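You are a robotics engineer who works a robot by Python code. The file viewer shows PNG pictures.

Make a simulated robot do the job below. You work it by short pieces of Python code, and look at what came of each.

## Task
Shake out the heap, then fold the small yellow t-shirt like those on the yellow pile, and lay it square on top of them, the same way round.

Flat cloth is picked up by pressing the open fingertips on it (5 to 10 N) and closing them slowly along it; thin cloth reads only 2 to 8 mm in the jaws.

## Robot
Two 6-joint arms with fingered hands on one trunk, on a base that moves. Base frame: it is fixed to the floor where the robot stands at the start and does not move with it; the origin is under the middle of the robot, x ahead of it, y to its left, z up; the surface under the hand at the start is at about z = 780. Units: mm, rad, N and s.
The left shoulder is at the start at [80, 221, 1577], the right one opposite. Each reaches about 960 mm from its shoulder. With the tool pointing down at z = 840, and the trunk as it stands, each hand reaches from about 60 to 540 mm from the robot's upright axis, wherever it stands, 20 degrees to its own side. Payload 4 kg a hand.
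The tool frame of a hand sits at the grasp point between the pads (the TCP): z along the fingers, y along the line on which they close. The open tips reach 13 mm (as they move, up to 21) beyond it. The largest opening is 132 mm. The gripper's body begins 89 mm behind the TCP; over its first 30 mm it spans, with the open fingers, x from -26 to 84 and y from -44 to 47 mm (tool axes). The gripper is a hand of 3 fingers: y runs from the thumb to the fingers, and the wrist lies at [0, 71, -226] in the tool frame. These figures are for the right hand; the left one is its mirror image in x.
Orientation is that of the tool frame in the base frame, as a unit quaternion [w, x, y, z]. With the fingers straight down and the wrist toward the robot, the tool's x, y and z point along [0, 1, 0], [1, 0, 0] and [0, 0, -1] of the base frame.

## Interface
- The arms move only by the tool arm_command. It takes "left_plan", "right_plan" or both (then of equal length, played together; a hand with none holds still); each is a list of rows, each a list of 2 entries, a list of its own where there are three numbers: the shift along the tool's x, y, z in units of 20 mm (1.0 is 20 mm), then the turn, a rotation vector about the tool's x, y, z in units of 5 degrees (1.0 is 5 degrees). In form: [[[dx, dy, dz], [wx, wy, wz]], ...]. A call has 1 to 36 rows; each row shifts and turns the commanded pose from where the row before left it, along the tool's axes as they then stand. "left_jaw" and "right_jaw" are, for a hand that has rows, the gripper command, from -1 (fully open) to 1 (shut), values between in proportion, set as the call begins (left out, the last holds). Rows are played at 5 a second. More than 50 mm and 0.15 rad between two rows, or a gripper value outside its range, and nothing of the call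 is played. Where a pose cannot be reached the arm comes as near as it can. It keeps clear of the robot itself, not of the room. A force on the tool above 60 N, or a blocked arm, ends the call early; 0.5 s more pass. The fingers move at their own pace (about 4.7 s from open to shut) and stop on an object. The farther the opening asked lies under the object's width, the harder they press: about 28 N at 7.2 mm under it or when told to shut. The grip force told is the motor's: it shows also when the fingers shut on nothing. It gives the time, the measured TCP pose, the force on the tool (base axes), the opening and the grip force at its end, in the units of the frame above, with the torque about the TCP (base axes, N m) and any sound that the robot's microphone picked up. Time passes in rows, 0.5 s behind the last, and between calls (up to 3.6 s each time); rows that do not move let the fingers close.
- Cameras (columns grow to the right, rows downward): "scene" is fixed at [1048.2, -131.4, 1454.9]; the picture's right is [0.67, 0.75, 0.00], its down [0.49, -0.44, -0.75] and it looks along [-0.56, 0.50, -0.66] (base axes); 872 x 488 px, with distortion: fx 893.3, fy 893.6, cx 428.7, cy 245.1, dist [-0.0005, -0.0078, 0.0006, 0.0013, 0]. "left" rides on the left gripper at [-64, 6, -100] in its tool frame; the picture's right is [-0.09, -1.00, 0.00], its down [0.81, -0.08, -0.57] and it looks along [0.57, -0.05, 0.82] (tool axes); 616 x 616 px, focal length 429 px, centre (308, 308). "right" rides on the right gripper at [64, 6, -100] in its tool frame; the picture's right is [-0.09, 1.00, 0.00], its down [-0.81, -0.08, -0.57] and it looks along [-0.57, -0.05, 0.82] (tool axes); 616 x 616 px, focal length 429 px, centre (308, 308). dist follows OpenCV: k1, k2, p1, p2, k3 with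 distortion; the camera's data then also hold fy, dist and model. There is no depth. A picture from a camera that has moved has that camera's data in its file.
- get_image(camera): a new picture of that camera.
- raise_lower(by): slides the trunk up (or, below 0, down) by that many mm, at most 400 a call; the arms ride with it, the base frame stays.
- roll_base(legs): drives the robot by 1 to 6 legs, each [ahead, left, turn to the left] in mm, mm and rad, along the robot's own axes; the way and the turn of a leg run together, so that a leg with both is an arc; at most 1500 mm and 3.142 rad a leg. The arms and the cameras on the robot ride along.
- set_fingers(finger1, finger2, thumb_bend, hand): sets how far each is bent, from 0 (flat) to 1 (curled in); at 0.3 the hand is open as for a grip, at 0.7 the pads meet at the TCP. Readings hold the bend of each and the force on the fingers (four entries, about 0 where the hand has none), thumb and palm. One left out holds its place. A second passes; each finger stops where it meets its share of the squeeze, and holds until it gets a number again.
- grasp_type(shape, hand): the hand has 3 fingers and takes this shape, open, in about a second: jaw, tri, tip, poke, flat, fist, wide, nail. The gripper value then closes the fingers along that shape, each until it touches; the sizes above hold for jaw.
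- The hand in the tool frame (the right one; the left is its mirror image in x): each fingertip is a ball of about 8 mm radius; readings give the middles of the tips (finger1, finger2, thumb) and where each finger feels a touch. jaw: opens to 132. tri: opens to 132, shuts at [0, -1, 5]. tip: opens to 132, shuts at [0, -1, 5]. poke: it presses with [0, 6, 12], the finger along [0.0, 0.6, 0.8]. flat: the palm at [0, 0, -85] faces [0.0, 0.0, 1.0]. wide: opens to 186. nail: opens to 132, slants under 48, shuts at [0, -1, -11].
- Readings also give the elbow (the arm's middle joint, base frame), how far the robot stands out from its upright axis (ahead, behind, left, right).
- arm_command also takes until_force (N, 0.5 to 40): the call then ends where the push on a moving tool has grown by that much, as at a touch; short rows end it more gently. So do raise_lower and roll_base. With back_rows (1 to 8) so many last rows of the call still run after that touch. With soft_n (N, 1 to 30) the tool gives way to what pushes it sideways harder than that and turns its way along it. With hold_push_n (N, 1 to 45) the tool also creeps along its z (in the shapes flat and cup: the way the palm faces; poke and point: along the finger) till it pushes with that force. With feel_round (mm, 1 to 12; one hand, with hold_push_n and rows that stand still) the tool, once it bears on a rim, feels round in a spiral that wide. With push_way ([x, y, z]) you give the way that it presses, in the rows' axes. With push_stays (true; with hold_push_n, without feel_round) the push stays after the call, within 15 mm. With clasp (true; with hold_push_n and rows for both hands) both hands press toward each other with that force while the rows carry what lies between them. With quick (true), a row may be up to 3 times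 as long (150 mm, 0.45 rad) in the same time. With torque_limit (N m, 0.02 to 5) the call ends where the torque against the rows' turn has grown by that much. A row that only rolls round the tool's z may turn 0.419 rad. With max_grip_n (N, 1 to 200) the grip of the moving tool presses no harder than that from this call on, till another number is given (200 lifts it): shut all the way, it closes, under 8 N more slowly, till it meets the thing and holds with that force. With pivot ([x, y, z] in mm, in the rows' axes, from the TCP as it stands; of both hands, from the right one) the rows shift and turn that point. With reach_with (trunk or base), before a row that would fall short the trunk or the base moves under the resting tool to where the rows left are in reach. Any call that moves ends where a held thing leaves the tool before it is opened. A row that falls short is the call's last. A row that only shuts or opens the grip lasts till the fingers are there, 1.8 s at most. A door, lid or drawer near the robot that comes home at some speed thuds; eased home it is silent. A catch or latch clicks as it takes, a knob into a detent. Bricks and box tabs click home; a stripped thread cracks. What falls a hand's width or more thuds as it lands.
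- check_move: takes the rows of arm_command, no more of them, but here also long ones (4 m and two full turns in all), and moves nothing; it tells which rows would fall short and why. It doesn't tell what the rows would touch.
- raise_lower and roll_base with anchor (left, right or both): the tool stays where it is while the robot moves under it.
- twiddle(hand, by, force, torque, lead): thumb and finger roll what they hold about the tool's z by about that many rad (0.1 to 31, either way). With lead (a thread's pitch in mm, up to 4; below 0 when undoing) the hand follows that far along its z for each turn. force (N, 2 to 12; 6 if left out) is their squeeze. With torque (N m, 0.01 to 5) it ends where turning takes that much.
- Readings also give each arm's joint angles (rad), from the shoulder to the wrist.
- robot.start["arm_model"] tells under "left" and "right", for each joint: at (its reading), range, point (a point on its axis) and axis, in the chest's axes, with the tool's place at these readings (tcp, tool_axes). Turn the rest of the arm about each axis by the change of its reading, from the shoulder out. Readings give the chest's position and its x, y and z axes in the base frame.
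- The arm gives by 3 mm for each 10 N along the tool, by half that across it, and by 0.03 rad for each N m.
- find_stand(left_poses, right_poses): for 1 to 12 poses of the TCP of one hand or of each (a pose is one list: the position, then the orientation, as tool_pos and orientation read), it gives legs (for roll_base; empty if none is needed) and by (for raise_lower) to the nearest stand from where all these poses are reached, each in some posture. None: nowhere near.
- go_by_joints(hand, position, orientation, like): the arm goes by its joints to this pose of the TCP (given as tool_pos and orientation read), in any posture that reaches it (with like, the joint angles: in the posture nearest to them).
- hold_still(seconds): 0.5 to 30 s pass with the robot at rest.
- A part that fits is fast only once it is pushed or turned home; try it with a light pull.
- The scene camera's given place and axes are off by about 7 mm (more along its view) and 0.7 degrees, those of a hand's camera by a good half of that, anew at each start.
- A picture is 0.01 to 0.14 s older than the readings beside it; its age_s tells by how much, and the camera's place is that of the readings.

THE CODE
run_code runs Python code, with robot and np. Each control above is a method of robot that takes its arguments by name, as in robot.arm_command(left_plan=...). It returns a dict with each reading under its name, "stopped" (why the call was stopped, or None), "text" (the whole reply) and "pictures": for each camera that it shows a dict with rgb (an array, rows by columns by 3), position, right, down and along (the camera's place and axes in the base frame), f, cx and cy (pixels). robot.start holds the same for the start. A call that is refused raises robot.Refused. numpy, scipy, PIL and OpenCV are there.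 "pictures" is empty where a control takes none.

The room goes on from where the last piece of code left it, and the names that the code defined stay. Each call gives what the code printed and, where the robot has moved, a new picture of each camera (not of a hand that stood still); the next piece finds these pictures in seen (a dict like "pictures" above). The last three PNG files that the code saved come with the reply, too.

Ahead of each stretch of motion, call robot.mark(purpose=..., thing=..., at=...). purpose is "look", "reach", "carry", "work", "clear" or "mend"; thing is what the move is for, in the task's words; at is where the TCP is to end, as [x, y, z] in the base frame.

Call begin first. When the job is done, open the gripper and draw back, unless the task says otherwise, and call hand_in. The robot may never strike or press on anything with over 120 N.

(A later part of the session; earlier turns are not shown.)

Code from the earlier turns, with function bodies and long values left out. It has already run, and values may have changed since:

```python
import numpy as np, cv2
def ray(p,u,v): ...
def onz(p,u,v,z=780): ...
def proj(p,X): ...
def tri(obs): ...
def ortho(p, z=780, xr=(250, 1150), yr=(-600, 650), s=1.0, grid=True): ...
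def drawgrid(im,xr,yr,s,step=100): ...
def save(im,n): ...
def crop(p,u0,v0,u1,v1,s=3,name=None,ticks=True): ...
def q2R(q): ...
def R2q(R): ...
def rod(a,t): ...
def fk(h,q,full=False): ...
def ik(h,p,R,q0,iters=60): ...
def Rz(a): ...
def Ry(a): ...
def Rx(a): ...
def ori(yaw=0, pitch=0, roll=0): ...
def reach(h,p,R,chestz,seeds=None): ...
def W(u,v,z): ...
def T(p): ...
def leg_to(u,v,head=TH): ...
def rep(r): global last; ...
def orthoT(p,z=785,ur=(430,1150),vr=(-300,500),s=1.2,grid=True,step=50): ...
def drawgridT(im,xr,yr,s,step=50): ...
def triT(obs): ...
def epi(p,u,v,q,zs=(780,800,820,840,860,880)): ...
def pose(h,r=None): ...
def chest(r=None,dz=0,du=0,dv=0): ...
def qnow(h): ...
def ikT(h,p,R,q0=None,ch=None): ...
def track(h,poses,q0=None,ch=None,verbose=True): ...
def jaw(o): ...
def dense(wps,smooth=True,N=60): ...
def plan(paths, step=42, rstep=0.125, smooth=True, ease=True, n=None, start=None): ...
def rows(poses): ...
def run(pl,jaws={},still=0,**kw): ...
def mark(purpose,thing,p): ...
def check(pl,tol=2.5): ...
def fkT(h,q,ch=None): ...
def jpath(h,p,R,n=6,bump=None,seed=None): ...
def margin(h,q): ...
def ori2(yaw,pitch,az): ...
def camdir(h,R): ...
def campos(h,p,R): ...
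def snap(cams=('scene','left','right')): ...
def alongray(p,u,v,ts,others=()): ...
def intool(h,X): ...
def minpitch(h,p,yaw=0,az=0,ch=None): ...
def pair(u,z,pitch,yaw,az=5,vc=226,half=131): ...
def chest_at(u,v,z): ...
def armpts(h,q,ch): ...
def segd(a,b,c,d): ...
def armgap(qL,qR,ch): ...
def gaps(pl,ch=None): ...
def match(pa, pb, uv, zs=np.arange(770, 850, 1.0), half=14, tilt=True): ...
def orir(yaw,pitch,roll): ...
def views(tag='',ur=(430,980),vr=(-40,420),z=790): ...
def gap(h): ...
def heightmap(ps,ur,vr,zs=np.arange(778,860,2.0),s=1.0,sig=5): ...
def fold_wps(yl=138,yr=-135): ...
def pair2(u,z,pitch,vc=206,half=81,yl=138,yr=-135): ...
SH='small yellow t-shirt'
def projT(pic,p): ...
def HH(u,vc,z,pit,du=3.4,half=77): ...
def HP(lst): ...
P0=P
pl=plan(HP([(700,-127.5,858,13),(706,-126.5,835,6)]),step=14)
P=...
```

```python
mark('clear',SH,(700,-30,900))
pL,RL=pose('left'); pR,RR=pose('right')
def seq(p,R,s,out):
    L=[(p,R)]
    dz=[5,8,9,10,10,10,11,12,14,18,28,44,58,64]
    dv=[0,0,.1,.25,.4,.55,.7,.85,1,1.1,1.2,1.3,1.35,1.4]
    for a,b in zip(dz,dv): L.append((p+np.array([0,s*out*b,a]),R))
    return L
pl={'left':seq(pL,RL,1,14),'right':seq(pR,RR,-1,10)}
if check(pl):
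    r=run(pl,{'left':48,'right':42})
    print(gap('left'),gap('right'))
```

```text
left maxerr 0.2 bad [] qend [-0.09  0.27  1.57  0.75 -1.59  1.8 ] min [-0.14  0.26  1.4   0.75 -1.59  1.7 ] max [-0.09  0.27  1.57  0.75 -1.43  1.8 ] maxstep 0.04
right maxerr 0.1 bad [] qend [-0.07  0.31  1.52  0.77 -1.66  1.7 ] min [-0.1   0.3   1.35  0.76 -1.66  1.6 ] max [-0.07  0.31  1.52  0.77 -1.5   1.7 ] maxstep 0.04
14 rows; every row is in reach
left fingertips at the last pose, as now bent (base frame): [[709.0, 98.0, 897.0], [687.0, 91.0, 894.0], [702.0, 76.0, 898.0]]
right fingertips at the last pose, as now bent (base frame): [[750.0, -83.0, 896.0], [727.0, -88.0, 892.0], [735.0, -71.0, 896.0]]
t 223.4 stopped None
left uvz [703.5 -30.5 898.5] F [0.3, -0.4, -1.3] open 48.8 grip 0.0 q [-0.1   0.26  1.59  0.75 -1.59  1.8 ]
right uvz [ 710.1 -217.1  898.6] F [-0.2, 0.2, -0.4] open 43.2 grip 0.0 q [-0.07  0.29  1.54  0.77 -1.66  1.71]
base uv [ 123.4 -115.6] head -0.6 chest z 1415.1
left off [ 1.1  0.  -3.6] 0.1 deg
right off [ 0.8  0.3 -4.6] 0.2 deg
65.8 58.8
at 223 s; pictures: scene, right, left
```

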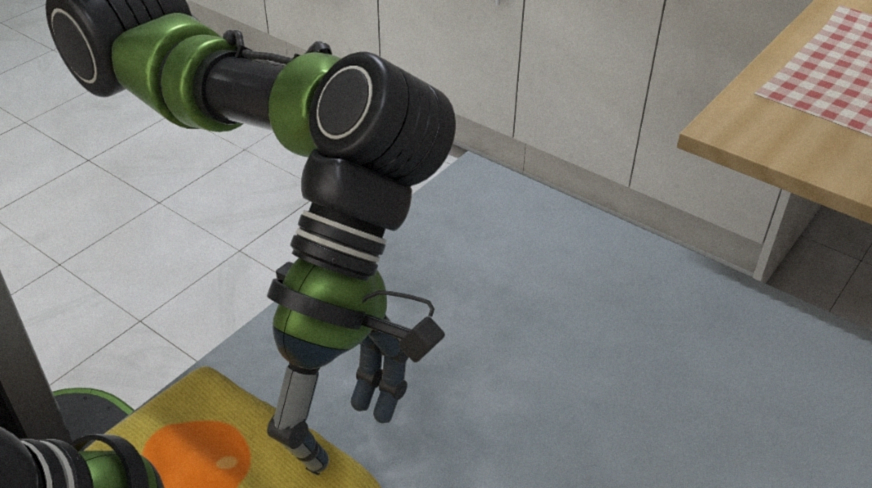

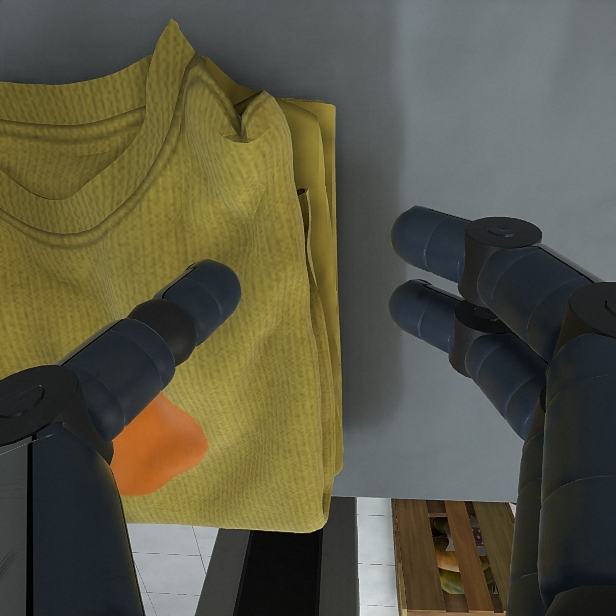

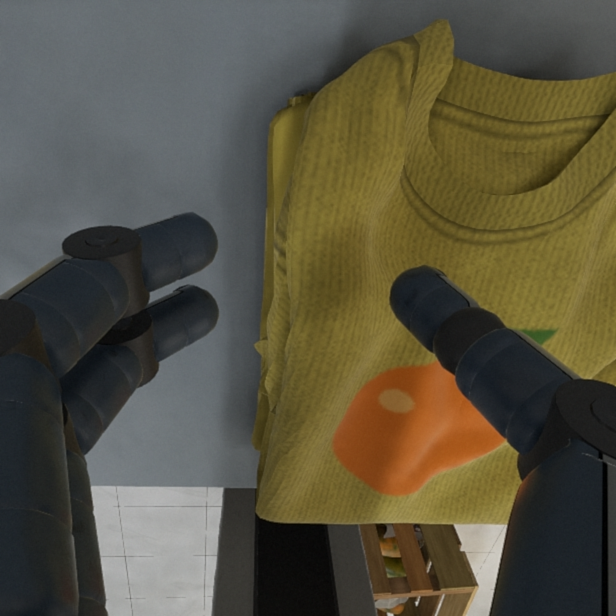

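```python
P=snap()
save(np.hstack([orthoT(P['left'],z=836,ur=(470,800),vr=(-270,30),s=2),orthoT(P['right'],z=836,ur=(470,800),vr=(-270,30),s=2)]),'b.png')
save(np.hstack([crop(P['left'],220,0,480,560,s=2),crop(P['right'],130,0,390,560,s=2)]),'a.png')
for nm,c,px,zs in [('shirt nearL','left',(259,518),(830,835,840)),('shirt nearR','right',(324,528),(830,835,840)),('collarL','left',(444,19),(830,840,850)),('collarR','right',(173,19),(830,840,850)),('shoulderL','left',(313,97),(825,835,845)),('shoulderR','right',(270,93),(825,835,845)),('pile farL','left',(272,117),(810,820)),('pile farR','right',(335,104),(795,805)),('pile farR top','right',(316,110),(810,820)),('pile nearL','left',(253,448),(795,805)),('pile nearR','right',(342,472),(795,805))]:
    print(nm,[T(onz(P[c],*px,z)).round(1).tolist() for z in zs])
print(triT([(P['scene'],205,367),(P['left'],260,518)]))
```

```text
shirt nearL [[505.9, -32.0, 830.0], [513.2, -31.5, 835.0], [520.4, -30.9, 840.0]]
shirt nearR [[502.6, -209.7, 830.0], [510.1, -210.2, 835.0], [517.7, -210.7, 840.0]]
collarL [[778.6, -73.5, 830.0], [777.4, -70.0, 840.0], [776.1, -66.5, 850.0]]
collarR [[781.3, -168.3, 830.0], [780.3, -171.7, 840.0], [779.3, -175.1, 850.0]]
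shoulderL [[748.5, -32.5, 825.0], [749.0, -31.4, 835.0], [749.4, -30.3, 845.0]]
shoulderR [[756.6, -198.9, 825.0], [757.0, -200.5, 835.0], [757.4, -202.1, 845.0]]
pile farL [[738.2, -18.3, 810.0], [739.2, -18.0, 820.0]]
pile farR [[749.6, -222.4, 795.0], [750.3, -222.6, 805.0]]
pile farR top [[748.8, -214.9, 810.0], [749.6, -215.6, 820.0]]
pile nearL [[530.1, -25.6, 795.0], [541.0, -25.0, 805.0]]
pile nearR [[514.2, -221.3, 795.0], [526.2, -221.6, 805.0]]
(array([532.7, -29.3, 850.6]), array([2.2, 2.2]))
at 223 s; pictures: b.png, a.png
```

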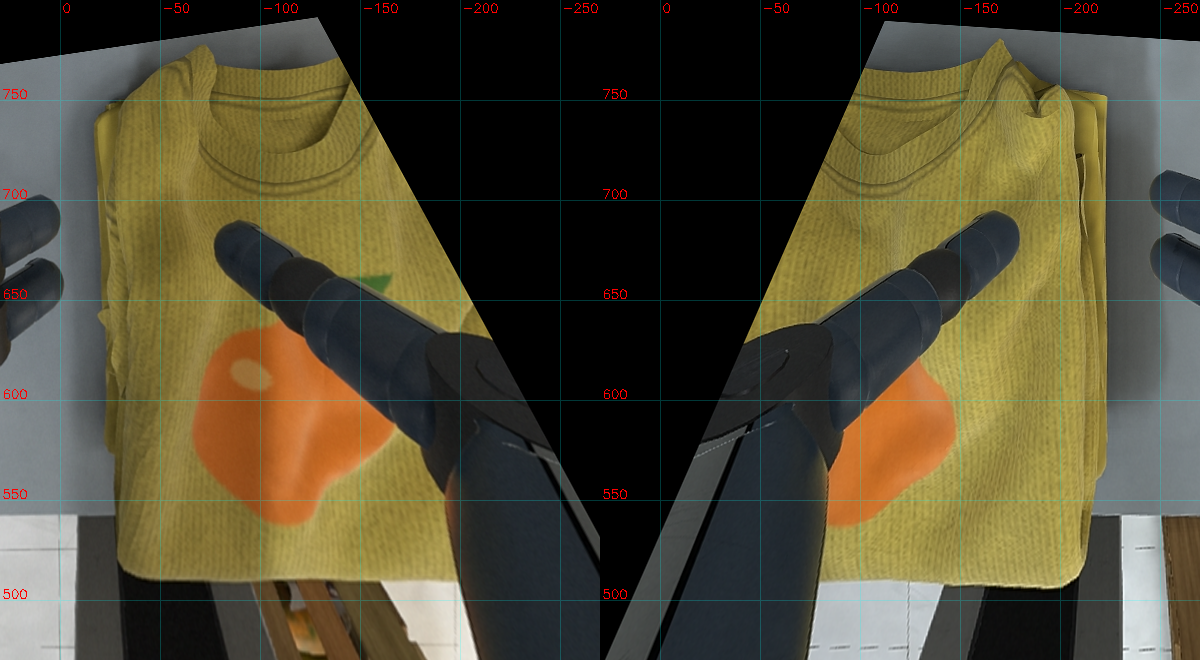

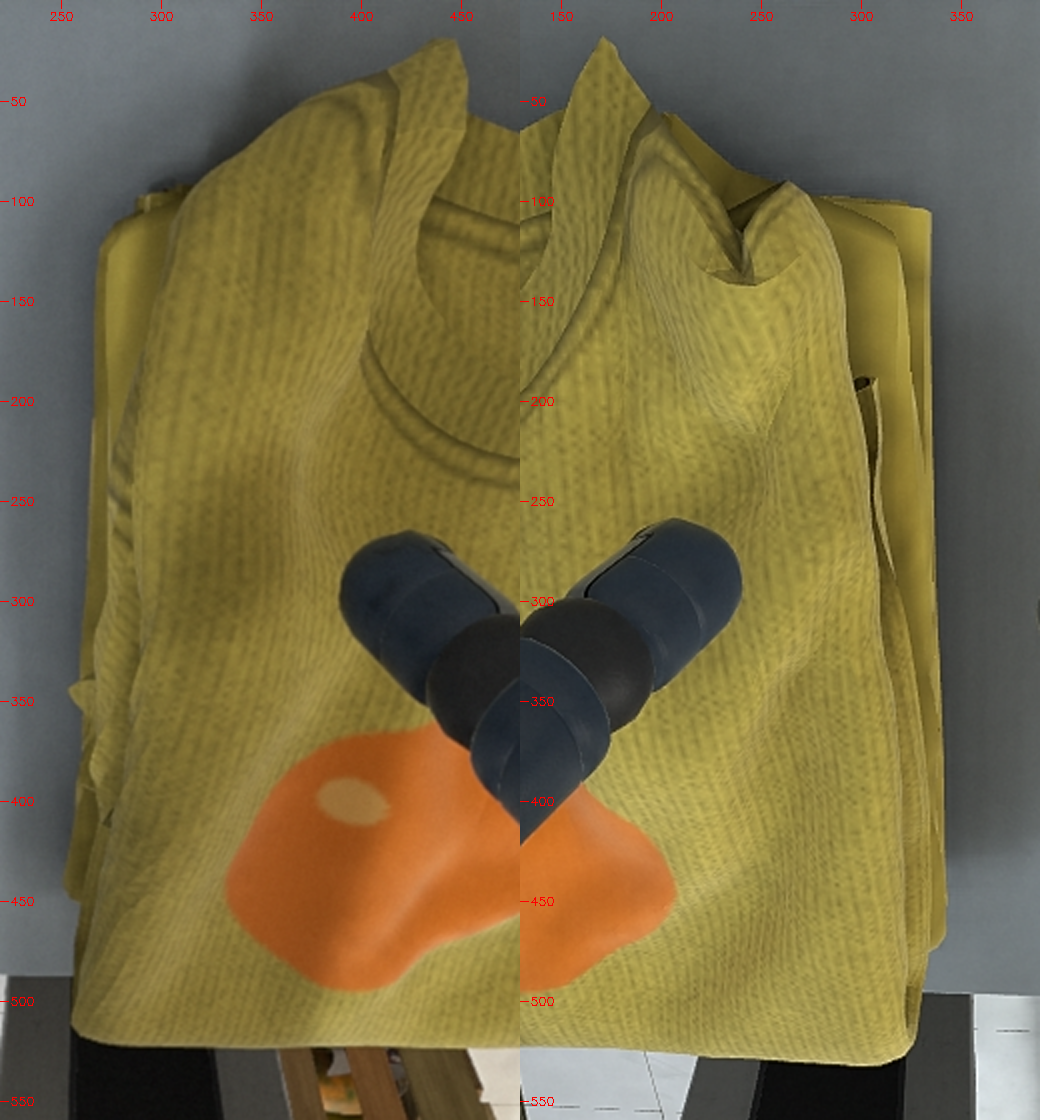

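```python
H,S,us,vs=heightmap([P['left'],P['right']],(510,790),(-230,-10),zs=np.arange(815,890,1.5),s=1.0,sig=5)
for u in range(770,520,-15):
    i=int(np.argmin(abs(us-u)))
    print(u,' '.join(('%4d'%H[i,j] if S[i,j]>0.55 else '   .') for j in [int(np.argmin(abs(vs-v))) for v in range(-30,-220,-12)]))
print('bottom print',triT([(P['left'],394,494),(P['right'],133,494)]))
print('collar low',triT([(P['left'],492,241),(P['right'],62,247)]))
crop(P['scene'],40,330,420,488,s=3,name='a.png')
```

```text
770    .    .    .    .    .    .    .  824  815  815    .    .    .    .    .    .
755    .    .    .    .    .    .  824  831  815    .    .    .    .    .    .    .
740    .    .    .    .    .    .  866  866    .    .    .    .    .    .    .    .
725    .    .    .    .    .    .  833  839  839  815  815    .    .    .    .    .
710    .    .    .    .    .    .  837  837  840  845    .    .    .    .    .    .
695    .    .  824    .    .    .  834  837    .    .    .    .    .    .    .    .
680    .    .  834    .    .    .  831    .    .    .    .    .    .    .    .    .
665    .    .    .    .    .    .    .    .    .    .    .    .    .    .  821    .
650    .    .    .  854    .    .    .    .    .    .    .    .    .    .    .    .
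635    .    .    .    .    .    .    .    .    .    .    .    .    .    .    .    .
620    .    .  854  887  887  887    .    .    .    .    .    .    .    .    .    .
605    .    .    .    .  818  845    .  851  872    .    .    .    .    .    .    .
590    .  854  861    .    .  846    .  866  845  846  846    .  866    .    .    .
575    .  861  861    .    .  851  852  849  846  843  845    .    .    .    .    .
560  833    .    .    .    .  852  852  849    .  842  872  873    .    .    .    .
545  839    .    .    .    .    .  827    .  818  843  845  885    .    .    .    .
530    .    .    .    .    .    .    .    .    .    .    .    .  870  870  822    .
bottom print (array([ 557.6, -103.5,  850.3]), array([0.1, 0.1]))
collar low (array([ 706.3, -110.3,  845.5]), array([0.7, 0.7]))
at 223 s; pictures: a.png
```

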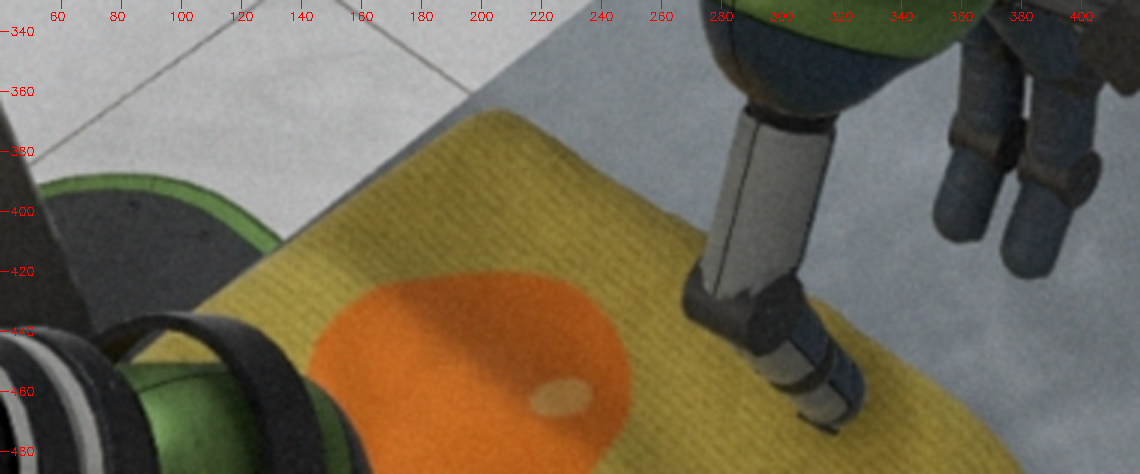

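```python
mark('clear',SH,(620,40,1030))
pl=plan({'left':[(np.array([680,-5,965.0]),orir(92,16,-4)),(np.array([625,40,1030.0]),orir(92,30,-4))],
         'right':[(np.array([686,-243,965.0]),orir(-88,16,4)),(np.array([631,-285,1030.0]),orir(-88,30,4))]},step=22)
if check(pl):
    print(min(gaps(pl)))
    r=run(pl,{'left':132,'right':132})
    P=snap()
    save(np.hstack([orthoT(P['left'],z=836,ur=(470,800),vr=(-270,30),s=2),orthoT(P['right'],z=836,ur=(470,800),vr=(-270,30),s=2)]),'b.png')
```

```text
left maxerr 0.0 bad [] qend [ 0.07 -0.07  2.3   0.8  -1.66  1.68] min [-0.1  -0.07  1.57  0.75 -1.66  1.68] max [ 0.07  0.26  2.3   0.8  -1.58  1.8 ] maxstep 0.1
right maxerr 0.1 bad [] qend [ 0.09 -0.03  2.26  0.82 -1.73  1.61] min [-0.07 -0.03  1.52  0.76 -1.73  1.61] max [ 0.09  0.3   2.26  0.82 -1.65  1.71] maxstep 0.1
9 rows; every row is in reach
left fingertips at the last pose, as now bent (base frame): [[614.0, 186.0, 1030.0], [594.0, 181.0, 1018.0], [617.0, 119.0, 1030.0]]
right fingertips at the last pose, as now bent (base frame): [[691.0, -192.0, 1030.0], [671.0, -196.0, 1018.0], [668.0, -135.0, 1028.0]]
187
t 225.7 stopped None
left uvz [ 626.2   39.5 1030.8] F [0.2, 0.2, -2.0] open 132.0 grip 0.0 q [ 0.07 -0.06  2.31  0.79 -1.67  1.69]
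right uvz [ 631.7 -285.3 1030. ] F [0.5, 0.3, 0.1] open 131.7 grip 0.0 q [ 0.1  -0.03  2.27  0.82 -1.74  1.61]
base uv [ 123.5 -115.6] head -0.6 chest z 1415.1
left off [ 1.2 -0.5  0.8] 0.5 deg
right off [ 0.7 -0.3  0. ] 0.2 deg
at 226 s; pictures: scene, right, left, b.png
```

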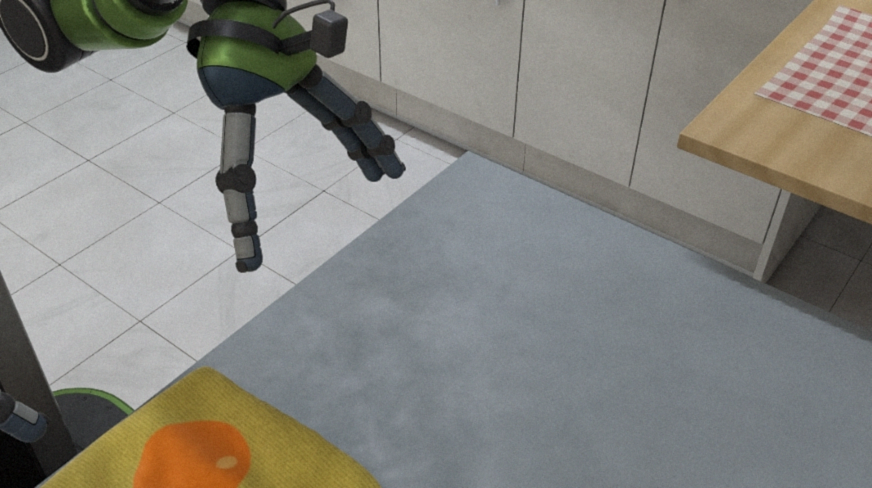

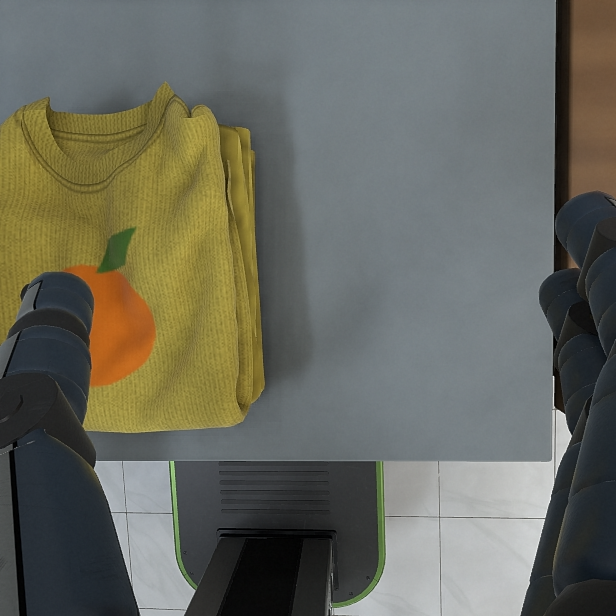

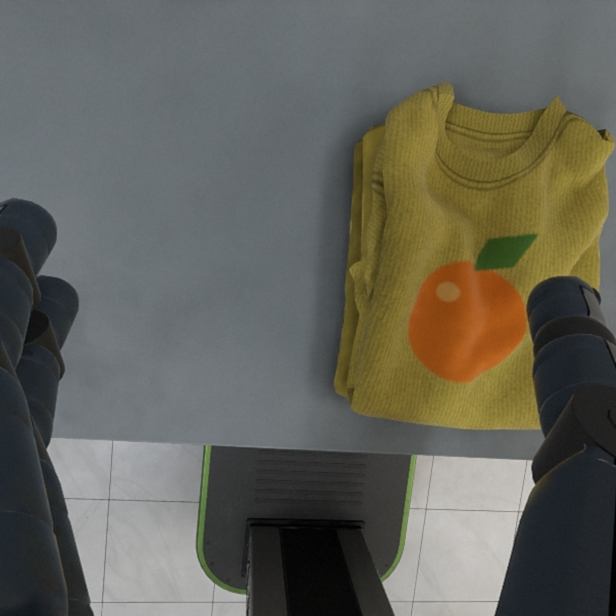

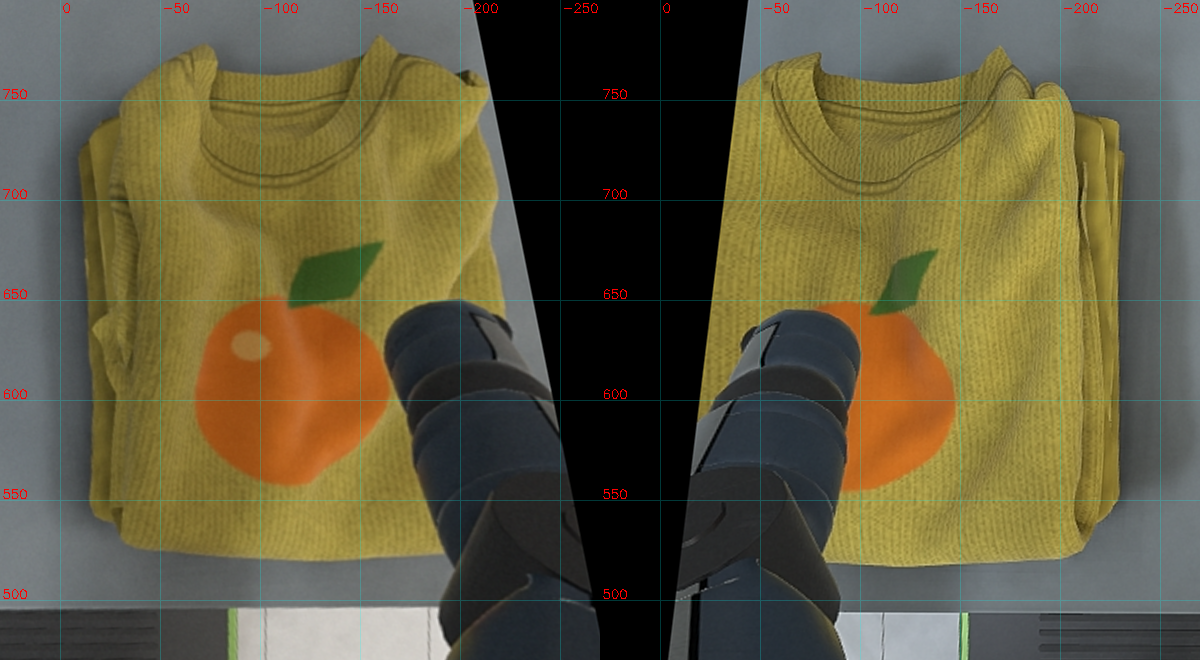

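Request:
hand_in()

```text
Handed in.
```

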